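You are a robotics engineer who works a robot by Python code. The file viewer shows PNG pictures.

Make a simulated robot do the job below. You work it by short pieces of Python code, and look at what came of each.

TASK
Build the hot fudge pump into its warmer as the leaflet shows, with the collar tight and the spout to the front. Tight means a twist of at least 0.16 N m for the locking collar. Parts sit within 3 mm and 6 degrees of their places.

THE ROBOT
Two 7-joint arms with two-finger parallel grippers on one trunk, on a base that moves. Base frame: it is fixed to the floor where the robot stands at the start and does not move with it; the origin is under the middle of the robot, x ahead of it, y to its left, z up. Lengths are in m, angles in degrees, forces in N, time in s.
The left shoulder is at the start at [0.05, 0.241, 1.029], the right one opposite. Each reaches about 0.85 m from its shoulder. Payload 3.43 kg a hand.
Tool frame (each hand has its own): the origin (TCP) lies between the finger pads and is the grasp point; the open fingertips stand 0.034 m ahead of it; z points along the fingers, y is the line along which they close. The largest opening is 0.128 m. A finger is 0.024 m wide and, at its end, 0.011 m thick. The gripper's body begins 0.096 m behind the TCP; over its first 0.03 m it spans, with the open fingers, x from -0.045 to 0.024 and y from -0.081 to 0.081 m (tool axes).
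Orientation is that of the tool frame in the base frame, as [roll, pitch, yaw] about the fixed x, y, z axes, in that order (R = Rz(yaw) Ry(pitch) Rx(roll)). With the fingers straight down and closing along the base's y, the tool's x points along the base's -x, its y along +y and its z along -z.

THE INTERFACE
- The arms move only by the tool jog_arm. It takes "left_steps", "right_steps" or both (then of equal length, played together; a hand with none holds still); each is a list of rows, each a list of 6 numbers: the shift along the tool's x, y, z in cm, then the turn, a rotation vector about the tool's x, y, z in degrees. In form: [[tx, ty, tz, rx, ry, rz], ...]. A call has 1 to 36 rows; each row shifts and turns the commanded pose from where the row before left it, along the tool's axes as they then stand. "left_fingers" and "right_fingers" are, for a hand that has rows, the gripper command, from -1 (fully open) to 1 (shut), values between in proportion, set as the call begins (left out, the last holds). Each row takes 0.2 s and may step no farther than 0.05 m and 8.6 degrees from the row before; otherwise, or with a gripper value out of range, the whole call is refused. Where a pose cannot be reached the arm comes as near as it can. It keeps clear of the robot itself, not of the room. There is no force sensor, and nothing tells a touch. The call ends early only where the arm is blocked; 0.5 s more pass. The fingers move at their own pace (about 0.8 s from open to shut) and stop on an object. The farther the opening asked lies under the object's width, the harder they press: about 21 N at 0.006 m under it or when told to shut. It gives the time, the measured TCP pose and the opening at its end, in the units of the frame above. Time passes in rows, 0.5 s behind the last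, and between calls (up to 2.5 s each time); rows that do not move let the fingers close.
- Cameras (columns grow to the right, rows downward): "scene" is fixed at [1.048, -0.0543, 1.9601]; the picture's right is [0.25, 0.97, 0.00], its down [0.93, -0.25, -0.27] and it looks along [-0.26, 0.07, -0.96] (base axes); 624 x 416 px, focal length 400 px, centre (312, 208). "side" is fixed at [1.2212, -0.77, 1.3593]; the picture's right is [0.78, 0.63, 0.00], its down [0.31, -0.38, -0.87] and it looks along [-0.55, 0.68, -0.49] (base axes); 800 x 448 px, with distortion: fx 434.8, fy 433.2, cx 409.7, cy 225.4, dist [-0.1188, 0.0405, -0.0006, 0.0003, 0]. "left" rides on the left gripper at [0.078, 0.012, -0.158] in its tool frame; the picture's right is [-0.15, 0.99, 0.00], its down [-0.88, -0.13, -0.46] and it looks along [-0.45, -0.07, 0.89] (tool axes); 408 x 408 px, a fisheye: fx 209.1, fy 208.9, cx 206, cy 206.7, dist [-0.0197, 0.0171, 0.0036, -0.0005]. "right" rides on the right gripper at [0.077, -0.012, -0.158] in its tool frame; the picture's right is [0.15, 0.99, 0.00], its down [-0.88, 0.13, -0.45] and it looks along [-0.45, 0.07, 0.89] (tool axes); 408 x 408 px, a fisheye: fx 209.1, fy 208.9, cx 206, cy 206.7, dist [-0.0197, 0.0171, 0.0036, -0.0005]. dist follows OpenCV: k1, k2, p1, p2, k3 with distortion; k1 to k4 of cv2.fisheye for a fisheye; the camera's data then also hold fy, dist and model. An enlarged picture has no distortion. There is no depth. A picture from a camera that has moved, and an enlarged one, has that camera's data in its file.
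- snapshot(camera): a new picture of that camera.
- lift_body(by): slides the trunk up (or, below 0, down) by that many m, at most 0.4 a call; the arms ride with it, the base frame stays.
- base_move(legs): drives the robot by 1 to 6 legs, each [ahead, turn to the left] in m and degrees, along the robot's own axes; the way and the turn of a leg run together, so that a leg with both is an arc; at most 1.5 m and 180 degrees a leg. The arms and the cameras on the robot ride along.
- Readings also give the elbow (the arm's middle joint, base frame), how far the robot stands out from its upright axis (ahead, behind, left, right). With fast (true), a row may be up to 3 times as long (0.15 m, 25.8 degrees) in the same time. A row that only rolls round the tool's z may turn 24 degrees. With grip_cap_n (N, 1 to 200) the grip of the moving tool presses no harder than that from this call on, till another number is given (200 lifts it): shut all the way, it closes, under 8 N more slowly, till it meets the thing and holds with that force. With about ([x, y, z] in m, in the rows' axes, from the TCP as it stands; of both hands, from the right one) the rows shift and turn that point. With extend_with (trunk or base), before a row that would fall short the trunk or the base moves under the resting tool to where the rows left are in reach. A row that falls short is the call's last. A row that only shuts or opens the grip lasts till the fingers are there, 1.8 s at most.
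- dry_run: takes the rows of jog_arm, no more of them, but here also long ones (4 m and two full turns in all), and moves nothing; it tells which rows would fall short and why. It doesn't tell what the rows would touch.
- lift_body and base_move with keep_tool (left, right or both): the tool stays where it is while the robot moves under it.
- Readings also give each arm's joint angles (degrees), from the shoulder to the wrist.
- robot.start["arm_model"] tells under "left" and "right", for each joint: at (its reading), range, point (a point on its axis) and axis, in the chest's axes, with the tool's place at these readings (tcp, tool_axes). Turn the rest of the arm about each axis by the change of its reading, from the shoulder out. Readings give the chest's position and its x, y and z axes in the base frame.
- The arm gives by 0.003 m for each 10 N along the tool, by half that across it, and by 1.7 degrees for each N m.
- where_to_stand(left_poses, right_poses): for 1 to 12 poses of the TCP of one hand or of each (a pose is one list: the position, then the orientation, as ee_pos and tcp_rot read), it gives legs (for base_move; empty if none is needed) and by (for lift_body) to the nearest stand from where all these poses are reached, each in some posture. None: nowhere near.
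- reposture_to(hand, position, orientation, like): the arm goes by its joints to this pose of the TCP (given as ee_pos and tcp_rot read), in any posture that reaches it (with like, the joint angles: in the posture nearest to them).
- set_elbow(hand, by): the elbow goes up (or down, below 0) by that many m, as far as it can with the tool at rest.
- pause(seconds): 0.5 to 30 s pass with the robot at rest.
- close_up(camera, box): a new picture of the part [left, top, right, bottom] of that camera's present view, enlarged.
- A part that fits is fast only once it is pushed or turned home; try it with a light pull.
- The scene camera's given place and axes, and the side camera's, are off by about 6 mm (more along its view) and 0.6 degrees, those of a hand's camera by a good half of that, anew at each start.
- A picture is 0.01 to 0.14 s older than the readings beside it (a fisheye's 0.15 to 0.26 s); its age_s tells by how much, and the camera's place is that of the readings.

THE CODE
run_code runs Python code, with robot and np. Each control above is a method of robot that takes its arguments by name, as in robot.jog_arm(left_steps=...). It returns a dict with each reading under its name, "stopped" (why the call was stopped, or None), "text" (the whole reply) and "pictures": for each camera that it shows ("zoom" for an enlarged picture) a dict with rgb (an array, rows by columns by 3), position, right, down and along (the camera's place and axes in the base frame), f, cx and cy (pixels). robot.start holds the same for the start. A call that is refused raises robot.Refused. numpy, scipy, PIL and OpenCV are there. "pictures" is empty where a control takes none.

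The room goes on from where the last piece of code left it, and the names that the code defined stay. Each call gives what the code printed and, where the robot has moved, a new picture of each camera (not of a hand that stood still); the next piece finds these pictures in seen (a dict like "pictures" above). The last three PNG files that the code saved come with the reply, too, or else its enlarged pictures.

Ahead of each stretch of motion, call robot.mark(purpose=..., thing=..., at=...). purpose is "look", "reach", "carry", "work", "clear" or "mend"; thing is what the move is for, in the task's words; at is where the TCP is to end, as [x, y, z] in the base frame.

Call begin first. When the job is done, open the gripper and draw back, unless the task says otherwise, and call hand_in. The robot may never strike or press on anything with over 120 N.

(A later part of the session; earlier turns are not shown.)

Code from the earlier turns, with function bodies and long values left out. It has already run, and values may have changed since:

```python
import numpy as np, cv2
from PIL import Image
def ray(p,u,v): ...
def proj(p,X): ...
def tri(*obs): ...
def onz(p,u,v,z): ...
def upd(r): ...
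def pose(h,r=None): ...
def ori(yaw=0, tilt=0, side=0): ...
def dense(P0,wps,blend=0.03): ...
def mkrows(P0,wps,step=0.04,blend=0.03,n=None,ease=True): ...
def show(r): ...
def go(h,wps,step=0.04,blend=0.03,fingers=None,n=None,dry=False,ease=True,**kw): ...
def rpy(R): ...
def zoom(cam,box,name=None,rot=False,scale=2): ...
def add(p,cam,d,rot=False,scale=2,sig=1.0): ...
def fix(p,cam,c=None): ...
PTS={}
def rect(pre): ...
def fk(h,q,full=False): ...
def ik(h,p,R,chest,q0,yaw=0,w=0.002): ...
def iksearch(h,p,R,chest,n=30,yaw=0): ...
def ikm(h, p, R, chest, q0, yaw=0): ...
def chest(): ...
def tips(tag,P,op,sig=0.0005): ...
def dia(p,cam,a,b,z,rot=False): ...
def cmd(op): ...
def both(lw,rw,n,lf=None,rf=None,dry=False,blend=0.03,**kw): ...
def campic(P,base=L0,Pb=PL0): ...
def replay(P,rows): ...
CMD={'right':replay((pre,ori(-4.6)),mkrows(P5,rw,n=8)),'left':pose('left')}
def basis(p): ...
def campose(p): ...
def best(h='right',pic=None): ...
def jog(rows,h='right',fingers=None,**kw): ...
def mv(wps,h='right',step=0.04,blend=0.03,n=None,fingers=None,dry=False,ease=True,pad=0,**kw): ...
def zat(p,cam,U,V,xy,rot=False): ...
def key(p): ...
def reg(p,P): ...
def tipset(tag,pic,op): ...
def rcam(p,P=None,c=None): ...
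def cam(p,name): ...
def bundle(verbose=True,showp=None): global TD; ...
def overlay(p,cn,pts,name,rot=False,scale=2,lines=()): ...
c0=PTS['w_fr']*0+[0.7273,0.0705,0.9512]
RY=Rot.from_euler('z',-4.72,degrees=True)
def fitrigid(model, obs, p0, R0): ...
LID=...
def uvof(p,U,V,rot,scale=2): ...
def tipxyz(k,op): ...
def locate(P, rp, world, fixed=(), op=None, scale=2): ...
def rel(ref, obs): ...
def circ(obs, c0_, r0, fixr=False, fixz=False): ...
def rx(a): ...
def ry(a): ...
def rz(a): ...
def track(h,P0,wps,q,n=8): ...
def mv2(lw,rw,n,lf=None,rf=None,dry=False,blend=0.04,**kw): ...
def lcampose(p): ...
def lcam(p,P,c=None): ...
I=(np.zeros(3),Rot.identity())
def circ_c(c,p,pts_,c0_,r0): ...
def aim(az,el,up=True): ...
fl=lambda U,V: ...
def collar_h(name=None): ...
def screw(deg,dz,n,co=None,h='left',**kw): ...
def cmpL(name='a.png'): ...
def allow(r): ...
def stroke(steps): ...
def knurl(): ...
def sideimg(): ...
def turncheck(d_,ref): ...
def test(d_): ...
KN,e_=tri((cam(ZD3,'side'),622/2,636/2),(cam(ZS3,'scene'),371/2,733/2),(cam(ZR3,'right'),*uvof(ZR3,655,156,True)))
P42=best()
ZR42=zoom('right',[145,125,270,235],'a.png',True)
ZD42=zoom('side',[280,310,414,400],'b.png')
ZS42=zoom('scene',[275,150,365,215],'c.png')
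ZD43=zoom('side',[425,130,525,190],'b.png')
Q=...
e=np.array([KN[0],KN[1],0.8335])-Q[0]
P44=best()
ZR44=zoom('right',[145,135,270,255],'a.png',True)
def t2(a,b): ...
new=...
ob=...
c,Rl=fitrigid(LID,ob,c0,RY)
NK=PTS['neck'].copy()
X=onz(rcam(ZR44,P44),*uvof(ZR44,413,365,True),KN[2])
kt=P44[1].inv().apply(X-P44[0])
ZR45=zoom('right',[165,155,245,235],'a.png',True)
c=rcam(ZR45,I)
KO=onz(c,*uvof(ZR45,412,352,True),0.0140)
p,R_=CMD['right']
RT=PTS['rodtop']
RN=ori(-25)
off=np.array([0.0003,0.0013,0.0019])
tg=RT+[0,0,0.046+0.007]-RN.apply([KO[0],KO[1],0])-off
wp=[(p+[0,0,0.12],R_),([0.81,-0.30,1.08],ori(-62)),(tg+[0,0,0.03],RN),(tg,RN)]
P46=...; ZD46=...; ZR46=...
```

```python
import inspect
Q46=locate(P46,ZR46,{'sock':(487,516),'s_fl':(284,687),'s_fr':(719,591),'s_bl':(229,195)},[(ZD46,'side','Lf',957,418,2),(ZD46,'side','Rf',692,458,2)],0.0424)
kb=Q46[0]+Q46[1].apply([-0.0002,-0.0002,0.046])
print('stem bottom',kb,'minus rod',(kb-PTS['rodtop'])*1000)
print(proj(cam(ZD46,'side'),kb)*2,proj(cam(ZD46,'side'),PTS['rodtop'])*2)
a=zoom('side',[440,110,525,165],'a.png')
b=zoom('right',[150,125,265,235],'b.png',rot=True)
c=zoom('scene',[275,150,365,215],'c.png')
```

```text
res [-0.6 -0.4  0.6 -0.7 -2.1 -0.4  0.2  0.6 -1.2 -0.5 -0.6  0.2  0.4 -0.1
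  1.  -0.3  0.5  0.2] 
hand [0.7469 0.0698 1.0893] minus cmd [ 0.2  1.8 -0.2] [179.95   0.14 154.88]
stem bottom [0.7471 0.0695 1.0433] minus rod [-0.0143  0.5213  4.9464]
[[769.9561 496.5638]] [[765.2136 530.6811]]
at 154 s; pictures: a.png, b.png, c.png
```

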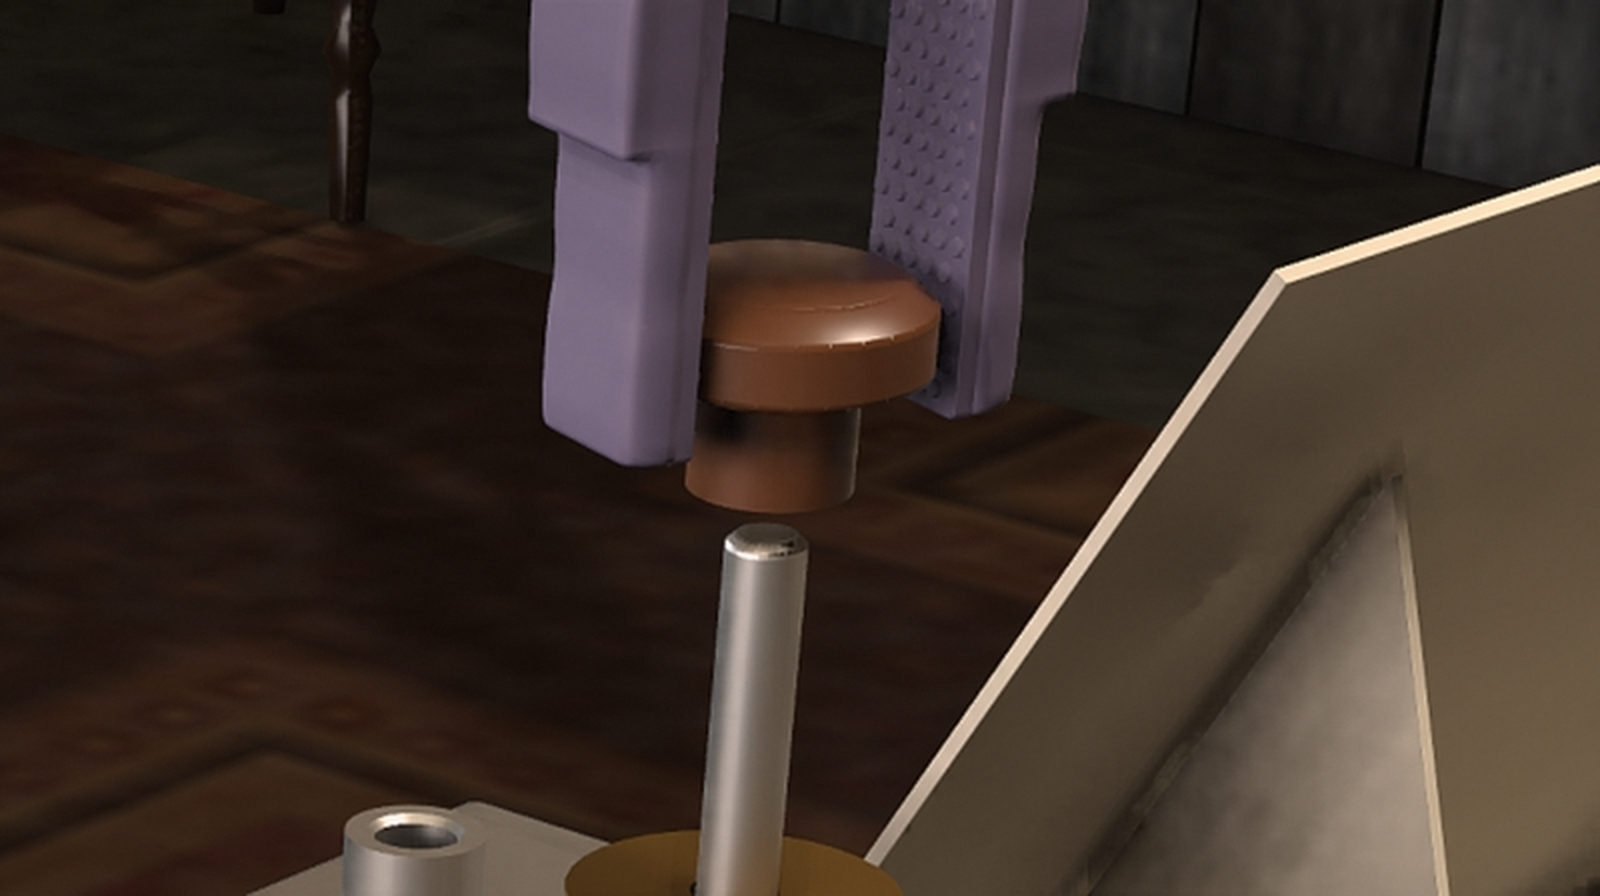

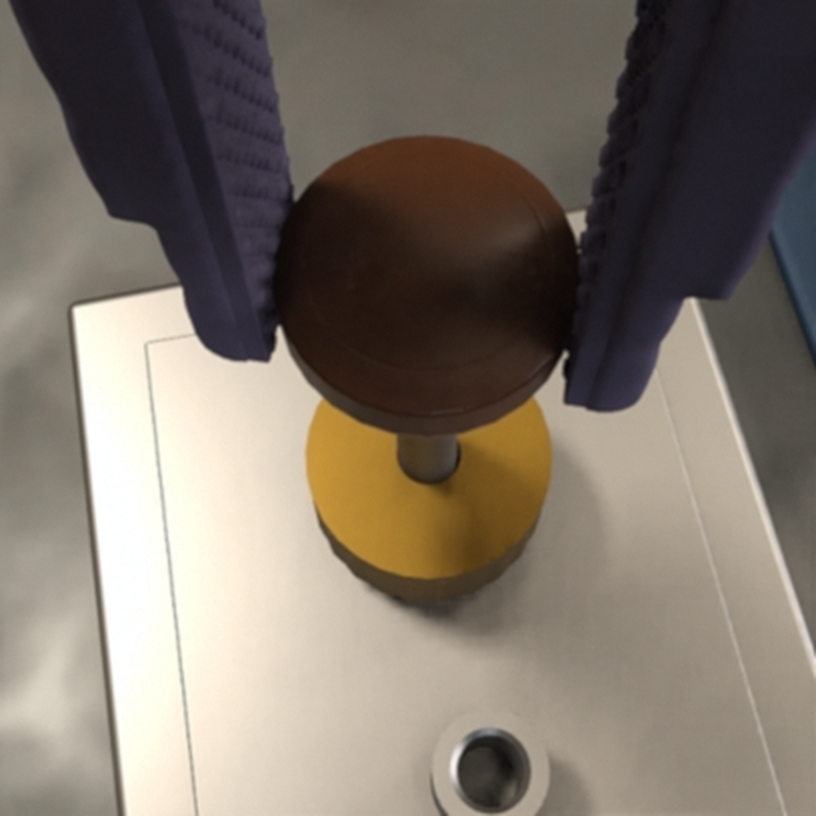

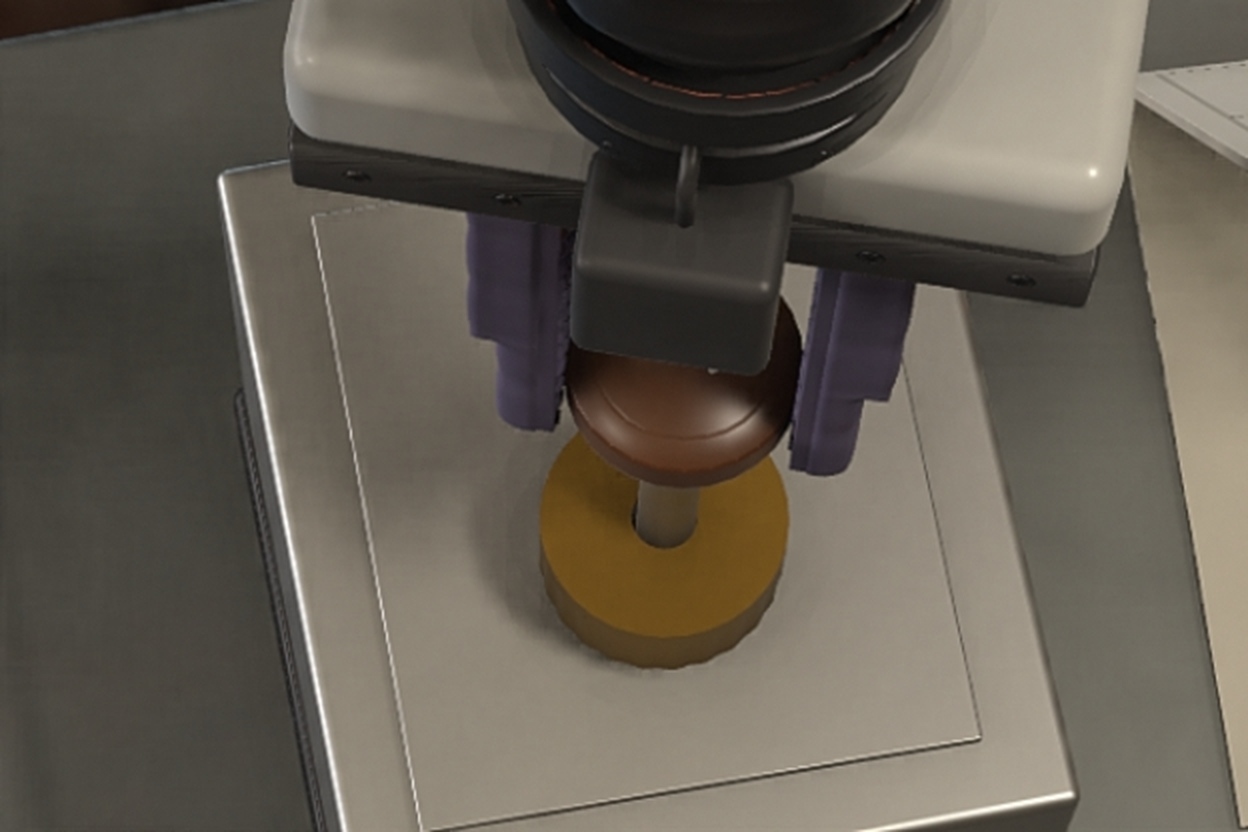

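```python
tgt=CMD['right'][0]+np.array([0,-0.0004,-0.017])
robot.mark(purpose='carry',thing='knob',at=list(tgt))
r=mv([(tgt,RN)],n=5)
P47=best()
ZD47=zoom('side',[440,110,525,165],'a.png')
ZR47=zoom('right',[150,125,265,235],'b.png',rot=True)
```

```text
stopped None t 155.4 open 0.0424 q [107.9, -3.2, -89.4, 68.8, -73.3, 95.9, -82.5]
 cmd [0.7468 0.0675 1.0724] best [0.7475 0.0691 1.0741] diff mm [0.8 1.6 1.7] rot diff [-0.04 -0.27 -0.2 ] rpy [179.92   0.26 154.8 ]
at 155 s; pictures: scene, right, side, a.png, b.png
```

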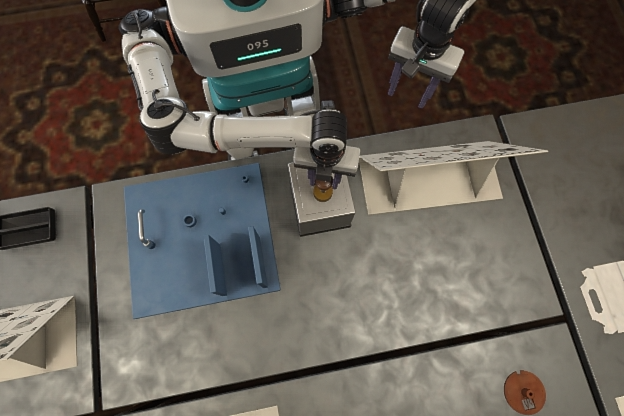

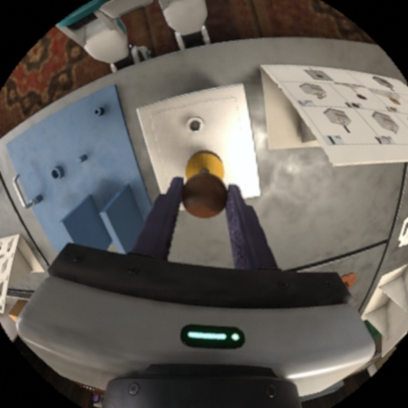

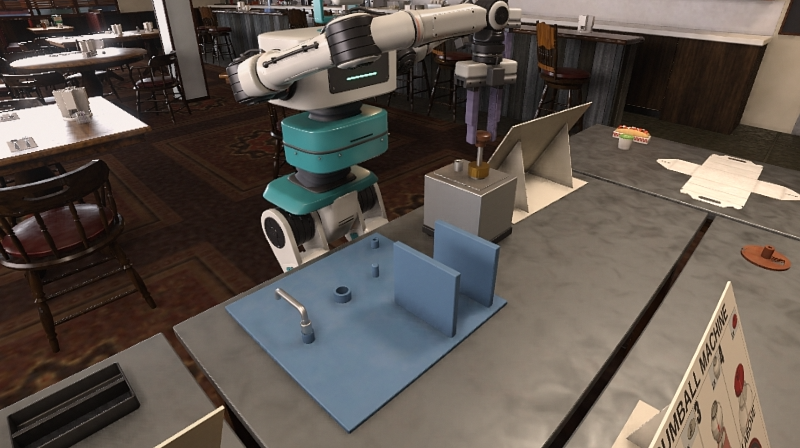

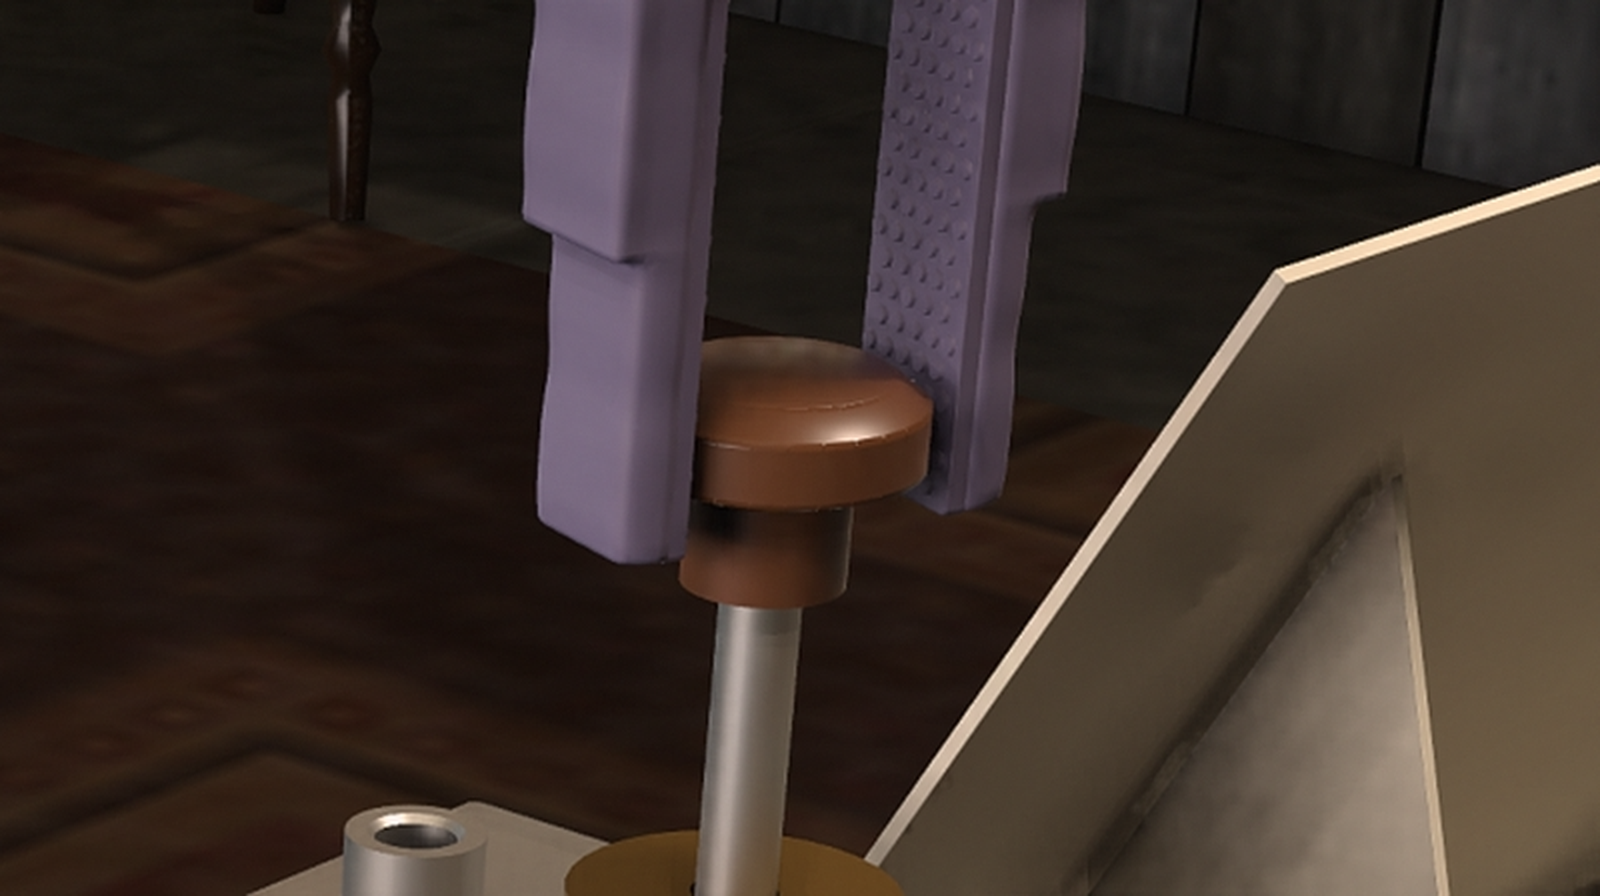

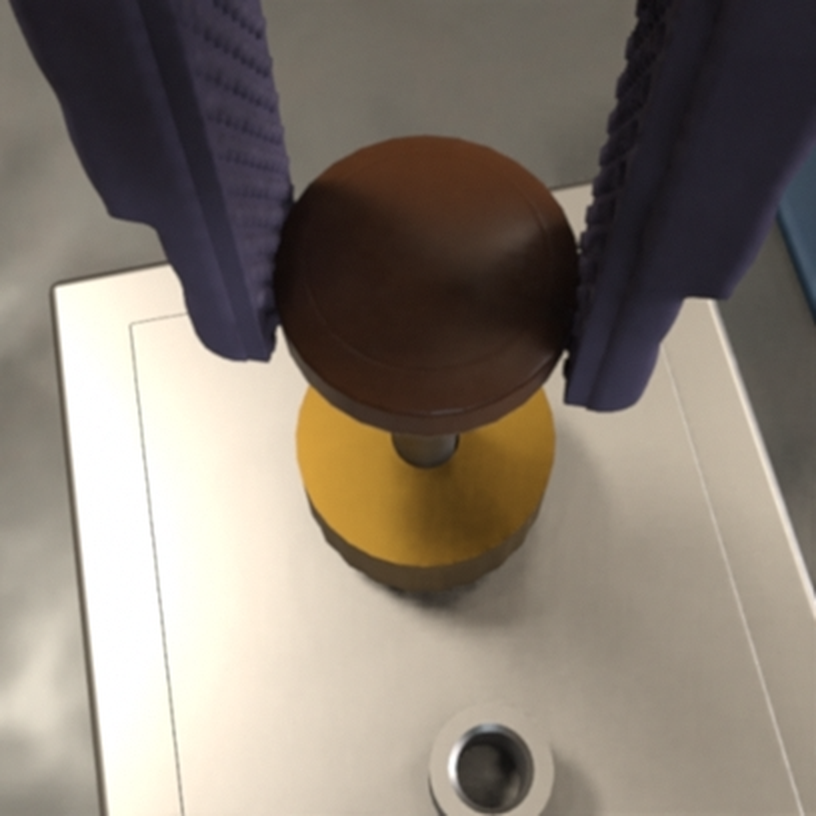

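```python
c=cam(ZD47,'side')
for z in (1.0433,1.0333,1.0233,1.0133): print(z,proj(c,[0.7471,0.0695,z])*2)
def shift(pa,pb,box,search=130):
    # template shift (2x px) of box (2x coords) from picture pa to pb
    A=cv2.cvtColor(pa['rgb'],cv2.COLOR_RGB2GRAY);B=cv2.cvtColor(pb['rgb'],cv2.COLOR_RGB2GRAY)
    A=cv2.resize(A,None,fx=2,fy=2,interpolation=cv2.INTER_CUBIC);B=cv2.resize(B,None,fx=2,fy=2,interpolation=cv2.INTER_CUBIC)
    l,t,r_,b=box;T=A[t:b,l:r_]
    L=max(0,l-40);Tp=max(0,t-search);S=B[Tp:b+search,L:r_+40]
    m=cv2.matchTemplate(S,T,cv2.TM_CCOEFF_NORMED);_,v,_,xy=cv2.minMaxLoc(m)
    return xy[0]+L-l,xy[1]+Tp-t,round(v,3)
print('knob',shift(ZD46,ZD47,(720,230,880,420)),'finger',shift(ZD46,ZD47,(530,100,680,470)))
print(pose('right')[0],campose(seen['right'])[0])
```

```text
1.0433 [[769.6677 496.4346]]
1.0333 [[763.7286 563.3633]]
1.0233 [[757.8485 629.6265]]
1.0133 [[752.0267 695.2342]]
knob (-7, 99, 0.983) finger (-6, 99, 0.99)
[0.7481 0.0687 1.0745] [0.747  0.0696 1.0737]
at 155 s; pictures: none, as the robot has not moved
```

```python
tgt=CMD['right'][0]+np.array([0,0,-0.010])
robot.mark(purpose='work',thing='knob',at=list(tgt))
r=mv([(tgt,RN)],n=5)
P48=best()
ZD48=zoom('side',[440,110,525,165],'a.png')
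ZR48=zoom('right',[150,125,265,235],'b.png',rot=True)
print('knob',shift(ZD47,ZD48,(720,330,880,520)),'finger',shift(ZD47,ZD48,(525,200,675,570)))
```

```text
stopped None t 156.6 open 0.0424 q [107.3, -3.0, -89.8, 69.5, -73.8, 95.2, -82.1]
 cmd [0.7468 0.0675 1.0624] best [0.7465 0.0695 1.0681] diff mm [-0.3  1.9  5.7] rot diff [ 0.09 -0.28 -0.27] rpy [179.8    0.22 154.73]
knob (-8, 42, 0.99) finger (-7, 42, 0.994)
at 157 s; pictures: scene, right, side, a.png, b.png
```

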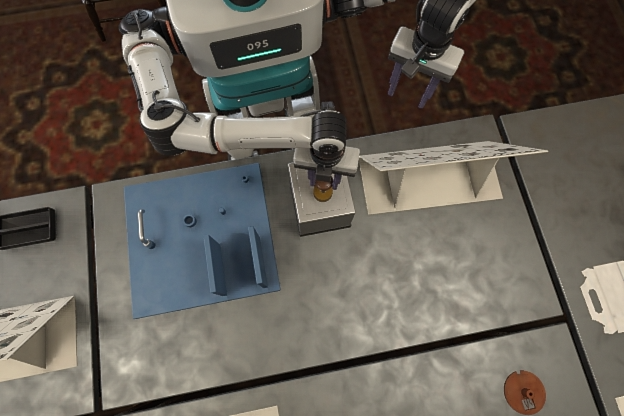

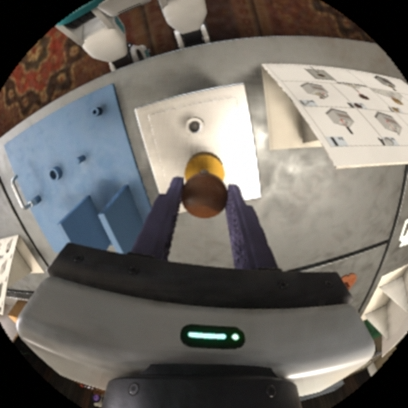

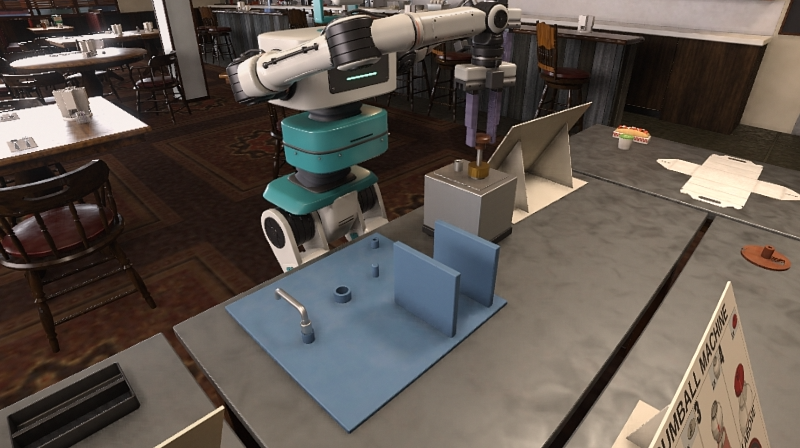

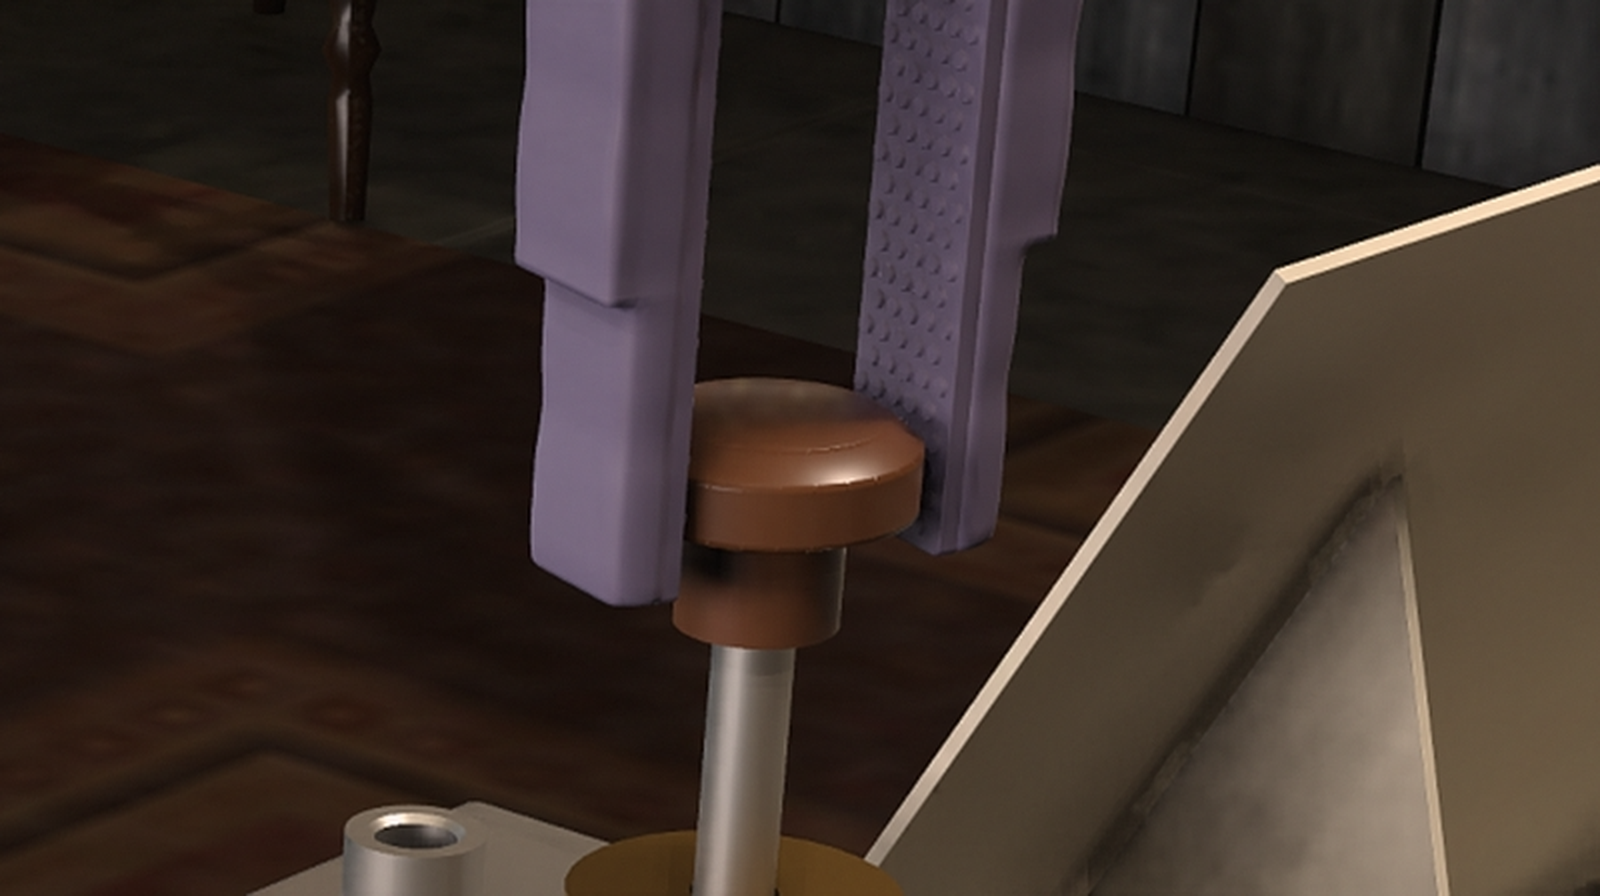

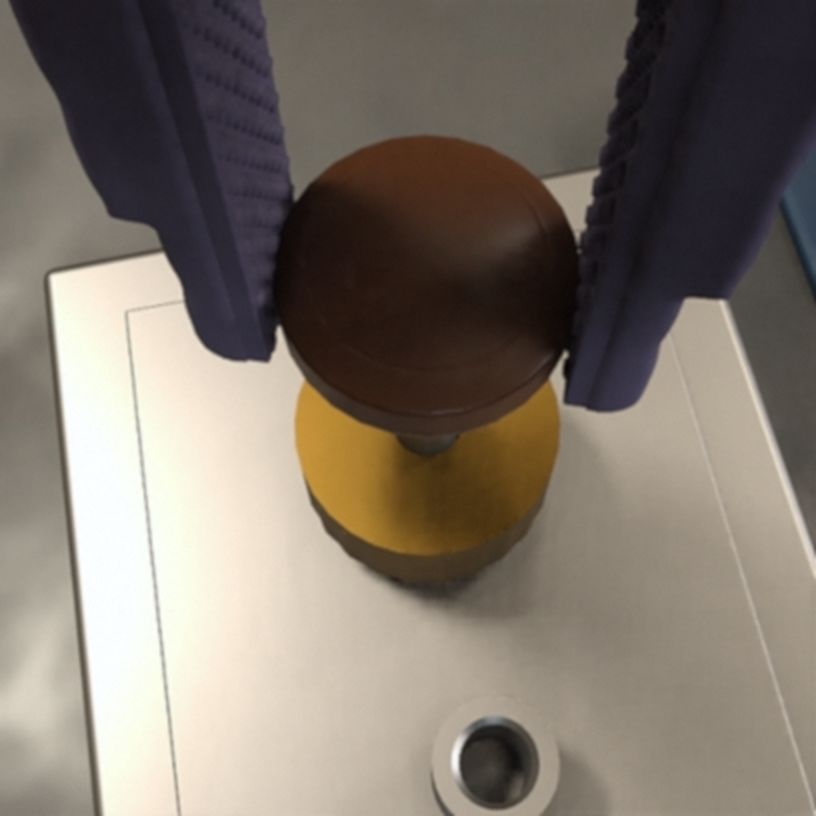

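```python
tgt=CMD['right'][0]+np.array([0,0,-0.004])
robot.mark(purpose='work',thing='knob',at=list(tgt))
r=mv([(tgt,RN)],n=2)
P49=best()
ZD49=zoom('side',[440,110,525,165],'a.png')
ZR49=zoom('right',[150,125,265,235],'b.png',rot=True)
print('knob',shift(ZD48,ZD49,(712,370,872,560)),'finger',shift(ZD48,ZD49,(518,240,668,610)))
```

```text
stopped None t 157.2 open 0.0424 q [107.3, -2.8, -89.7, 70.1, -74.0, 94.9, -81.8]
 cmd [0.7468 0.0675 1.0584] best [0.7464 0.0694 1.0679] diff mm [-0.4  1.8  9.5] rot diff [ 0.24 -0.65 -0.27] rpy [179.51   0.49 154.72]
knob (-4, 6, 0.987) finger (-4, 7, 0.995)
at 157 s; pictures: scene, side, a.png, b.png
```

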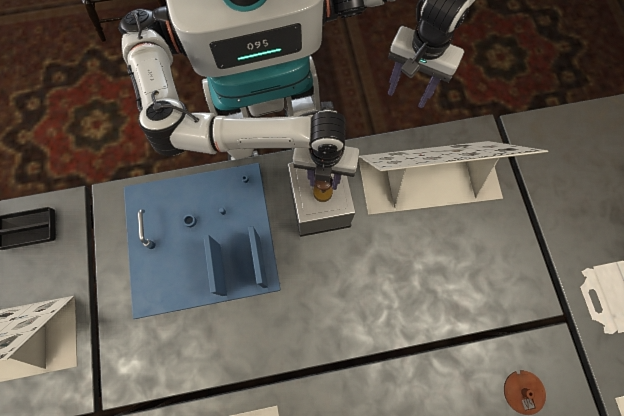

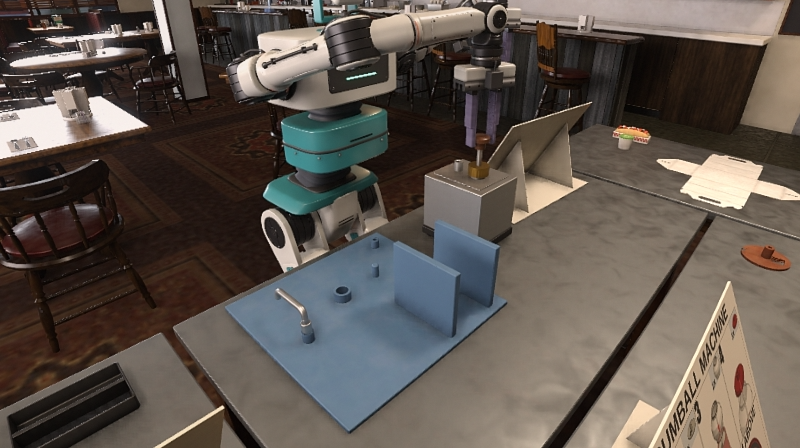

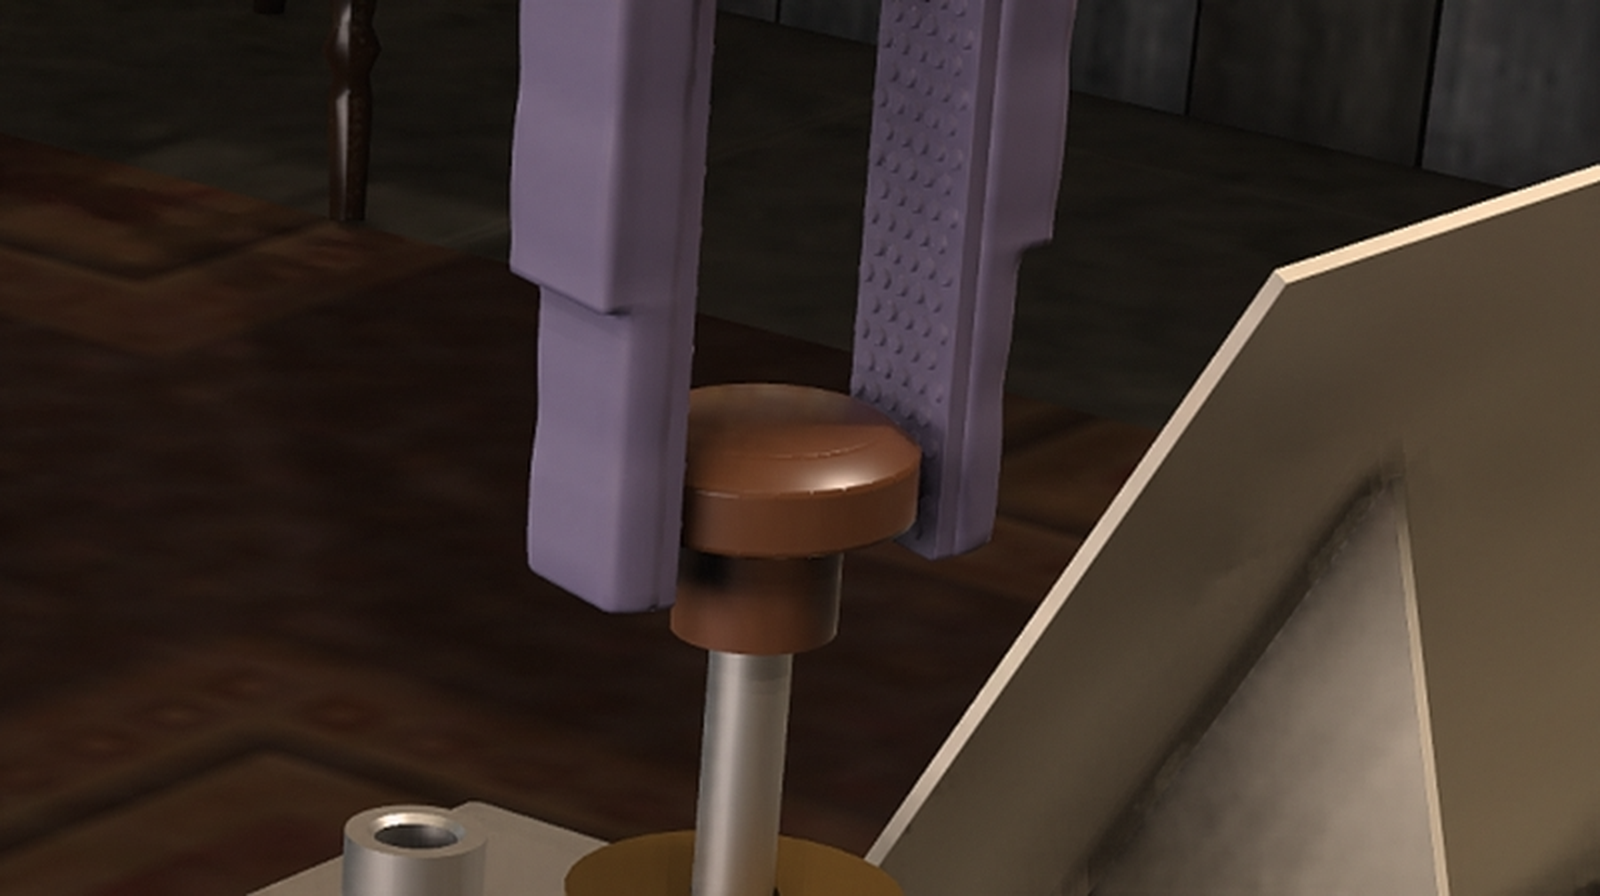

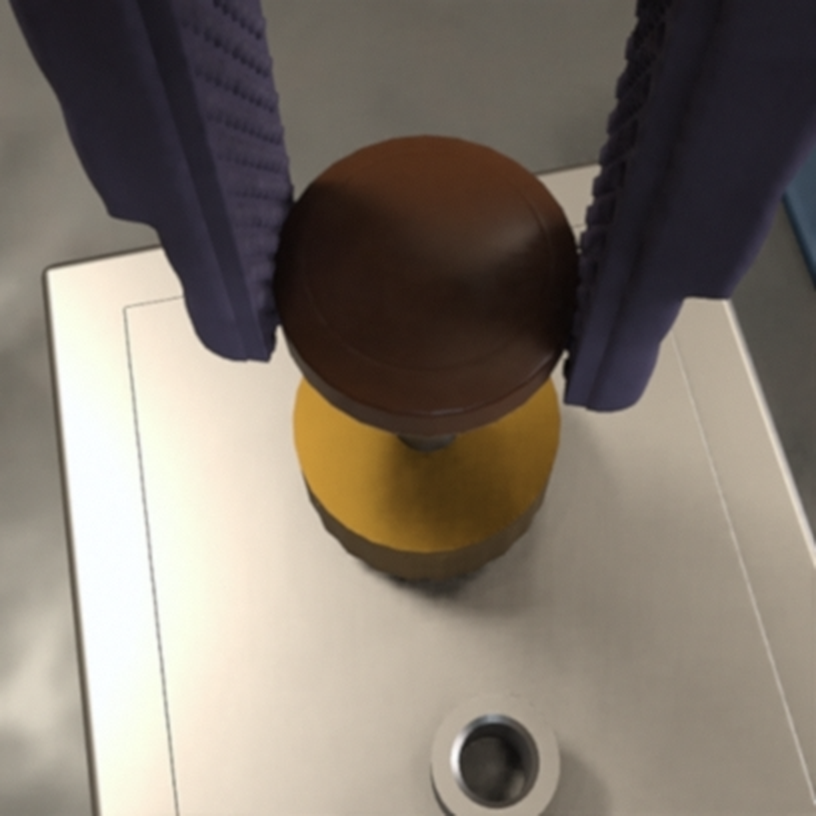

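```python
tgt=np.array([0.7468,0.0675,1.0710])
robot.mark(purpose='work',thing='knob',at=list(tgt))
r=mv([(tgt,RN)],n=4)
P50=best()
ZD50=zoom('side',[440,110,525,165],'a.png')
print('knob',shift(ZD49,ZD50,(708,376,868,566)),'finger',shift(ZD49,ZD50,(514,246,664,616)))
print('from 46',shift(ZD46,ZD50,(720,230,880,420),search=170))
```

```text
stopped None t 158.2 open 0.0424 q [107.6, -3.1, -89.5, 69.2, -73.4, 95.8, -82.2]
 cmd [0.7468 0.0675 1.071 ] best [0.7462 0.0692 1.0709] diff mm [-0.6  1.7 -0.1] rot diff [-0.09 -0.1  -0.15] rpy [-179.96    0.13  154.85]
knob (1, -20, 0.989) finger (1, -23, 0.986)
from 46 (-18, 126, 0.983)
at 158 s; pictures: scene, right, side, a.png
```

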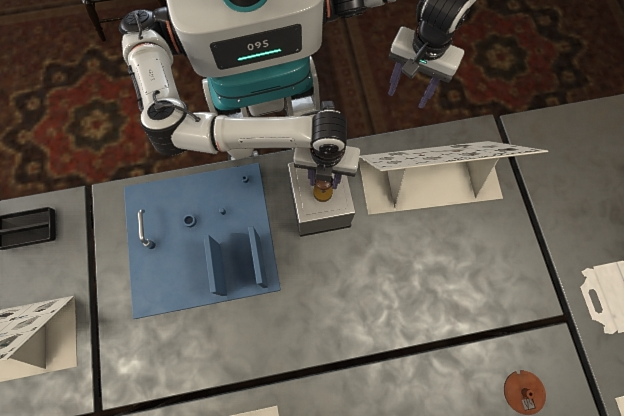

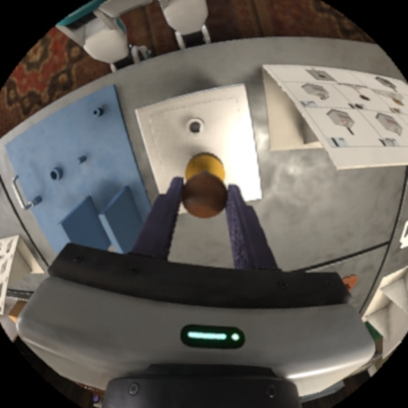

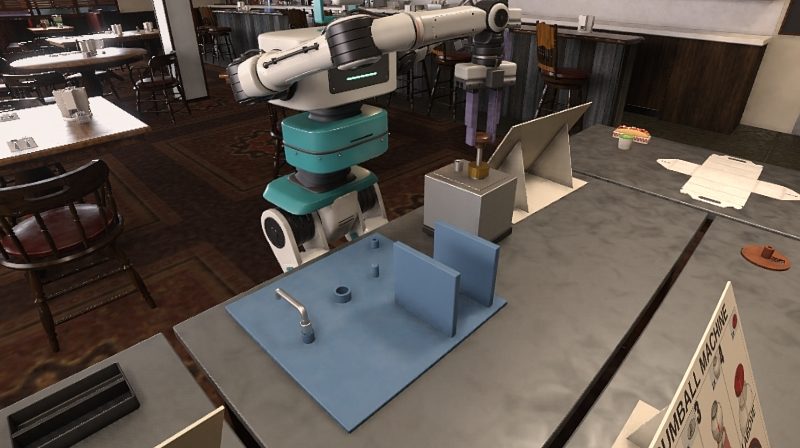

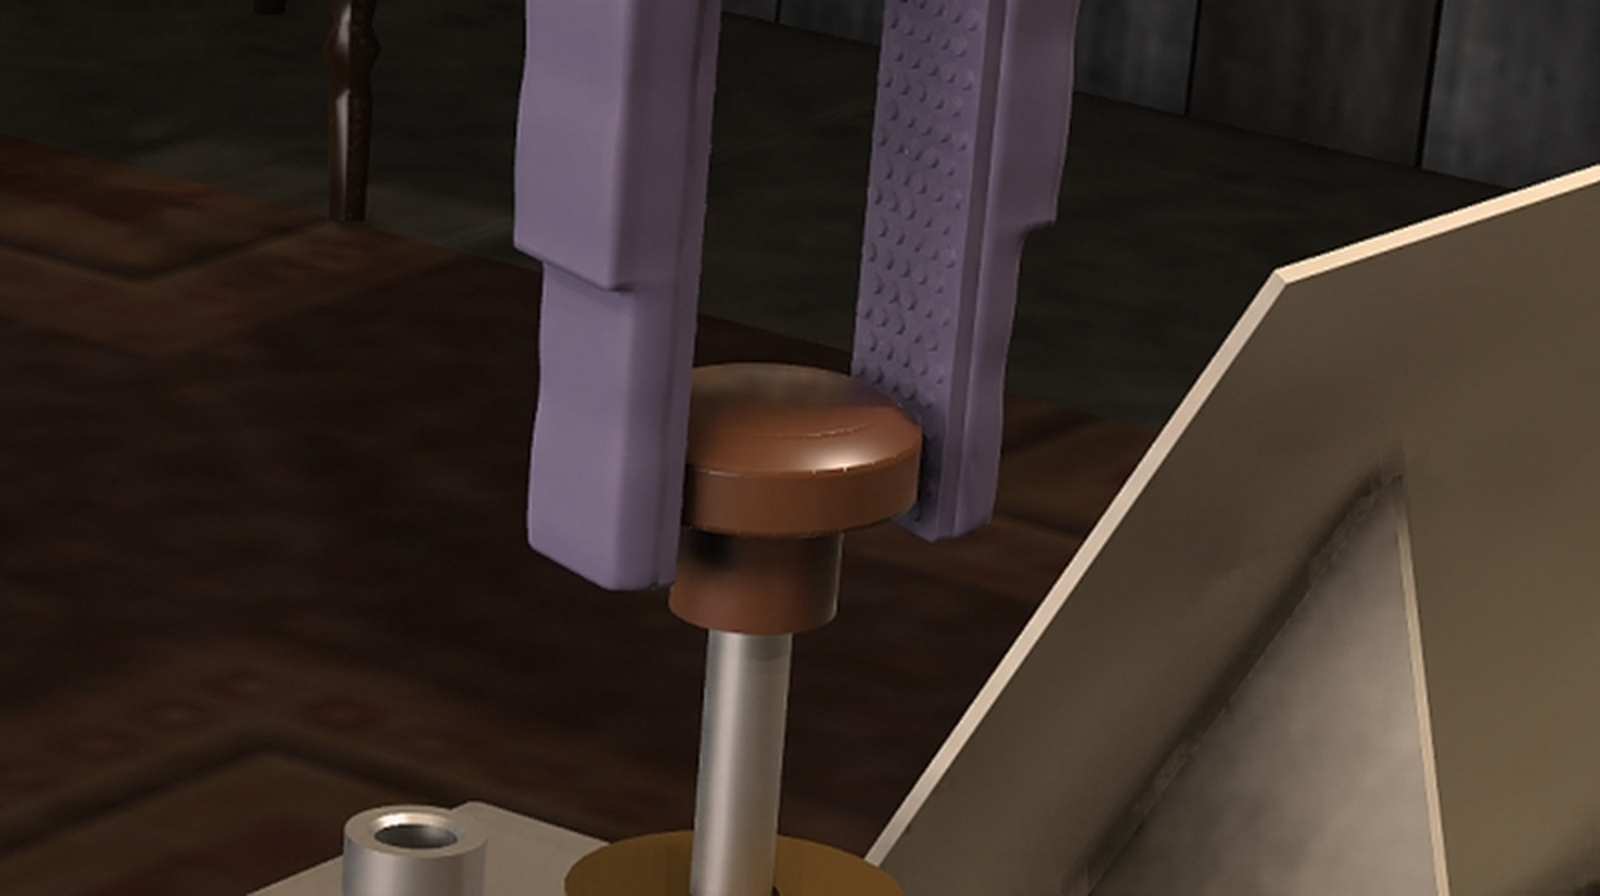

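```python
ims=[]
for p in (ZD46,ZD47,ZD48,ZD49,ZD50):
    a=p['rgb'][255:448,330:420].astype(np.float32)
    g=a.mean(2); h=g-cv2.blur(g,(1,41))
    ims.append(np.vstack([a.astype(np.uint8),np.repeat(np.clip(128+h*12,0,255).astype(np.uint8)[...,None],3,2)]))
im=np.hstack(ims);Image.fromarray(im).resize((im.shape[1]*3,im.shape[0]*3),Image.LANCZOS).save('a.png')
z=zoom('scene',[305,170,341,205],'b.png')
```

```text
at 158 s; pictures: a.png, b.png
```

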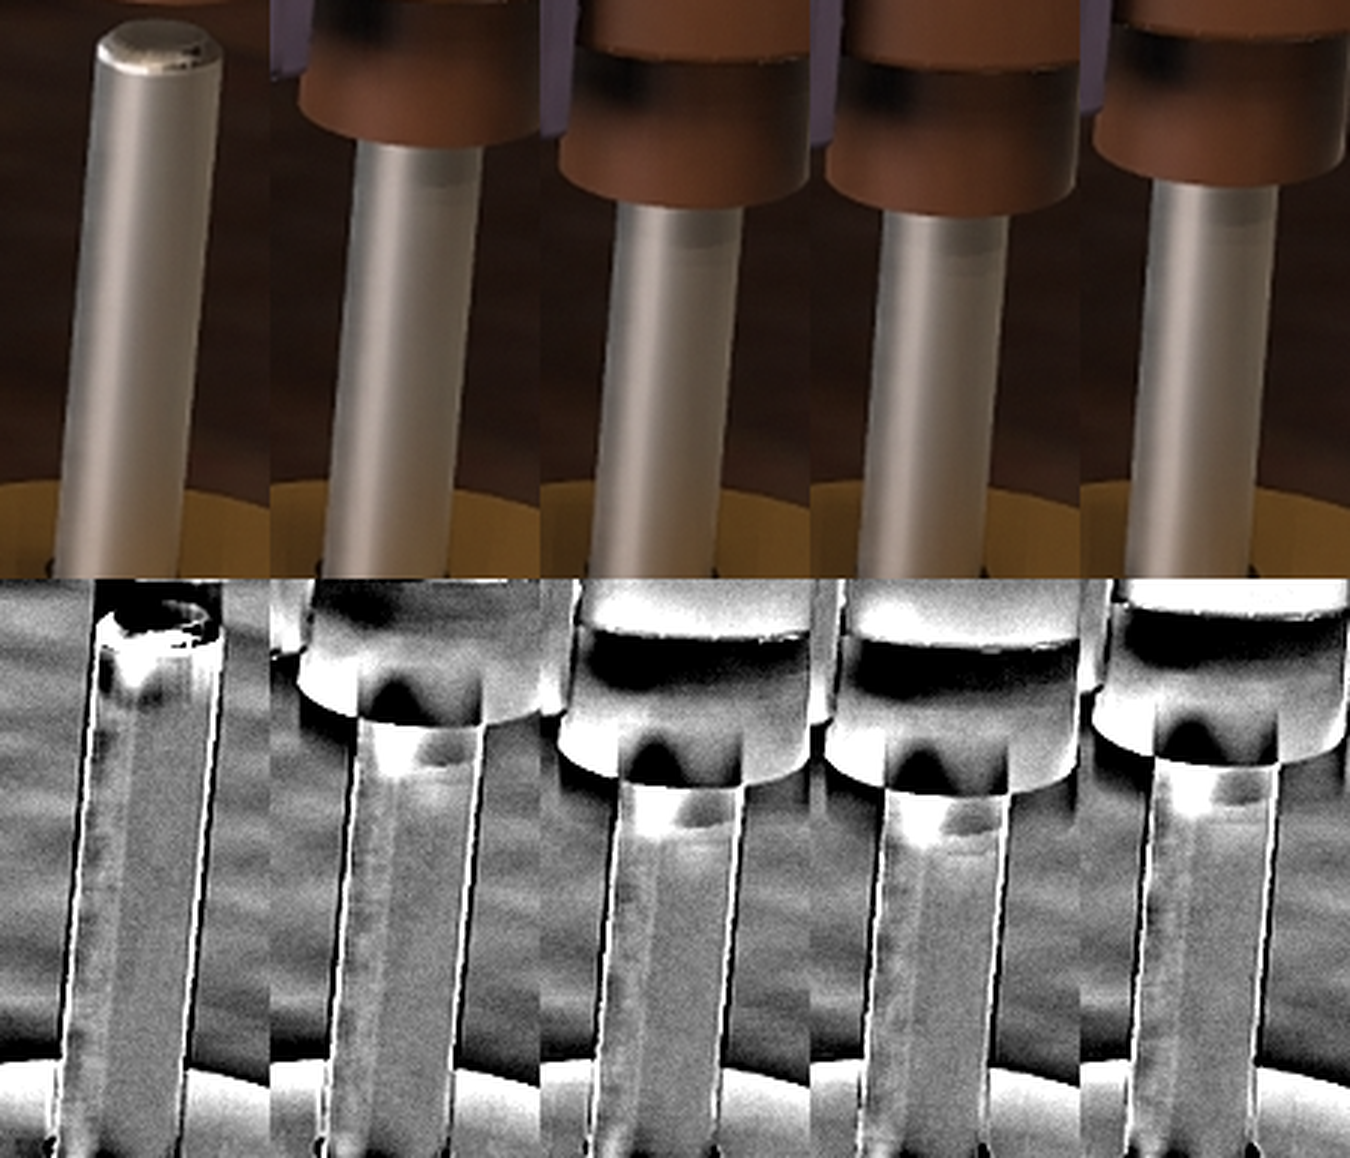

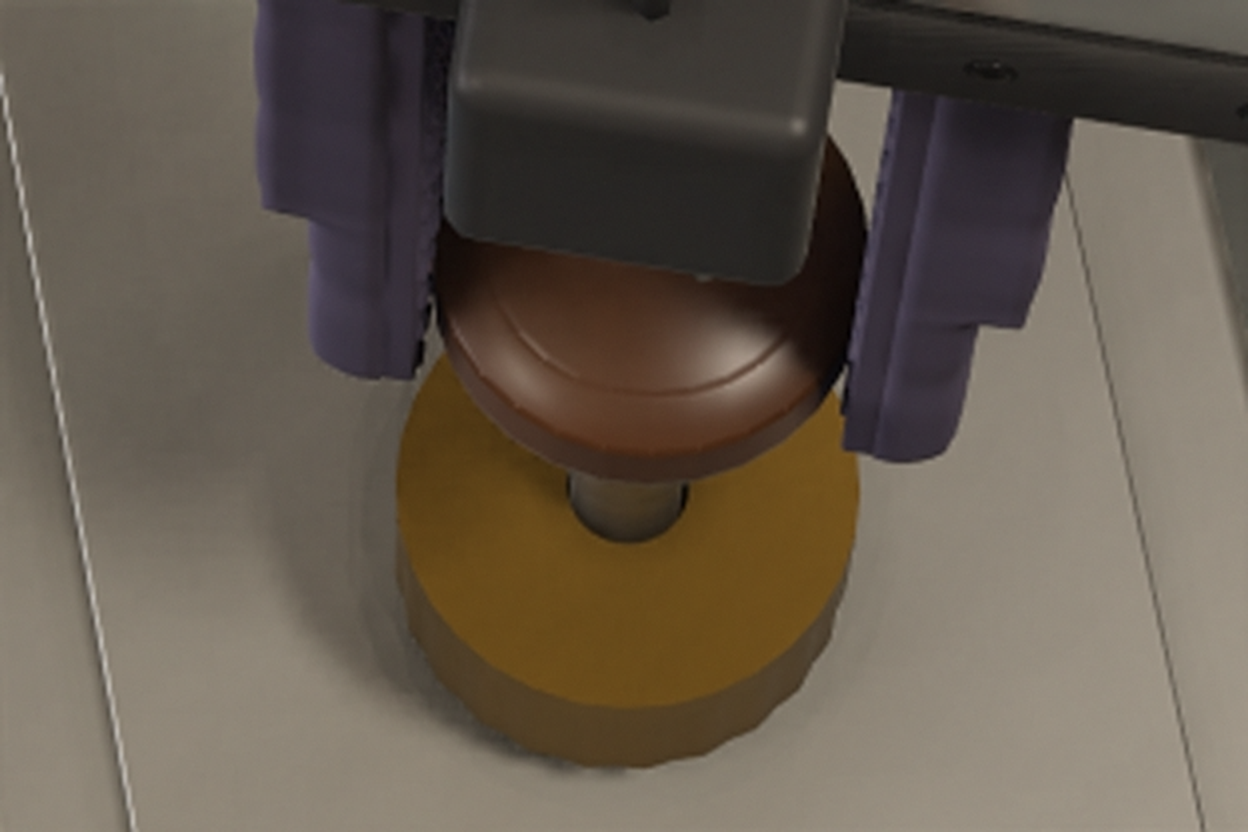

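```python
from scipy.ndimage import gaussian_filter, gaussian_filter1d, map_coordinates
def rodstrip(p,v0=345,v1=440):
    g=p['rgb'].astype(float).mean(2)
    vs=np.arange(v0,412);L=[]
    for v in vs:
        row=g[v,335:385];d=np.diff(row);i=int(np.argmax(d[:30]));w=np.clip(d[max(i-2,0):i+3],0,None)
        L.append(335+max(i-2,0)+0.5+(w*np.arange(len(w))).sum()/w.sum())
    k=np.polyfit(vs,L,1)
    V,U=np.meshgrid(np.arange(v0,v1),np.arange(3,38),indexing='ij')
    S=map_coordinates(g,[V,np.polyval(k,V)+U],order=1)
    S=np.log(S);S=gaussian_filter(S,(0.6,1.0));return S-gaussian_filter1d(S,7,axis=0),k
SS=[rodstrip(p) for p in (ZD46,ZD47,ZD48,ZD49,ZD50)]
print([np.round(k,3) for _,k in SS])
def xc(A,B,cols=slice(1,16)):
    o=[]
    for s in range(-16,17):
        a=A[max(0,-s):len(A)-max(0,s),cols];b=B[max(0,s):len(B)-max(0,-s),cols]
        o.append(np.corrcoef(a.ravel(),b.ravel())[0,1])
    return np.array(o)
for i,j in ((0,1),(0,2),(0,3),(3,4),(2,4),(0,4)):
    o=xc(SS[i][0],SS[j][0]);print(i,j,'best shift px',np.argmax(o)-16,np.round(o.max(),2),np.round(o,1))
im=np.hstack([np.clip(128+s*4000,0,255) for s,_ in SS]).astype(np.uint8)
Image.fromarray(im).resize((im.shape[1]*7,im.shape[0]*7),Image.LANCZOS).save('a.png')
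```

```text
[array([ -0.086, 385.503]), array([ -0.086, 384.842]), array([ -0.08, 381.32]), array([ -0.076, 378.929]), array([ -0.073, 377.009])]
0 1 best shift px -6 0.54 [-0.2 -0.3 -0.4 -0.4 -0.3 -0.2 -0.1  0.1  0.3  0.5  0.5  0.5  0.4  0.4
  0.3  0.2  0.2 -0.  -0.2 -0.3 -0.3 -0.4 -0.4 -0.4 -0.2 -0.1  0.   0.1
  0.2  0.2  0.2  0.2  0.2]
0 2 best shift px -16 0.25 [ 0.3  0.2  0.2  0.2  0.2  0.1  0.1  0.   0.  -0.1 -0.1 -0.1 -0.1 -0.1
 -0.  -0.  -0.  -0.1 -0.  -0.  -0.1 -0.1 -0.2 -0.2 -0.2 -0.2 -0.2 -0.1
 -0.   0.1  0.1  0.2  0.2]
0 3 best shift px 8 0.31 [-0.1  0.   0.   0.1  0.1  0.1  0.1  0.1  0.  -0.  -0.1 -0.1 -0.2 -0.2
 -0.2 -0.2 -0.   0.   0.1  0.2  0.2  0.2  0.2  0.3  0.3  0.3  0.2  0.2
  0.1 -0.1 -0.2 -0.3 -0.2]
3 4 best shift px -13 0.55 [ 0.1  0.3  0.5  0.5  0.5  0.4  0.2  0.1 -0.  -0.1 -0.1 -0.1 -0.1 -0.
 -0.   0.   0.1  0.1  0.1  0.1  0.1 -0.  -0.1 -0.2 -0.2 -0.2 -0.2 -0.1
 -0.1 -0.  -0.   0.   0. ]
2 4 best shift px 4 0.24 [-0.  -0.1 -0.2 -0.3 -0.3 -0.3 -0.2 -0.1 -0.1 -0.1 -0.1 -0.1 -0.2 -0.2
 -0.3 -0.2 -0.1 -0.   0.1  0.2  0.2  0.2  0.2  0.2  0.1  0.1  0.1  0.1
  0.1  0.2  0.2  0.1  0.1]
0 4 best shift px -4 0.34 [-0.2 -0.2 -0.2 -0.1 -0.   0.   0.1  0.1  0.1  0.2  0.3  0.3  0.3  0.3
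  0.3  0.2  0.2  0.1 -0.1 -0.1 -0.   0.   0.   0.  -0.  -0.1 -0.1 -0.
 -0.1 -0.1 -0.1 -0.1 -0.1]
at 158 s; pictures: a.png
```

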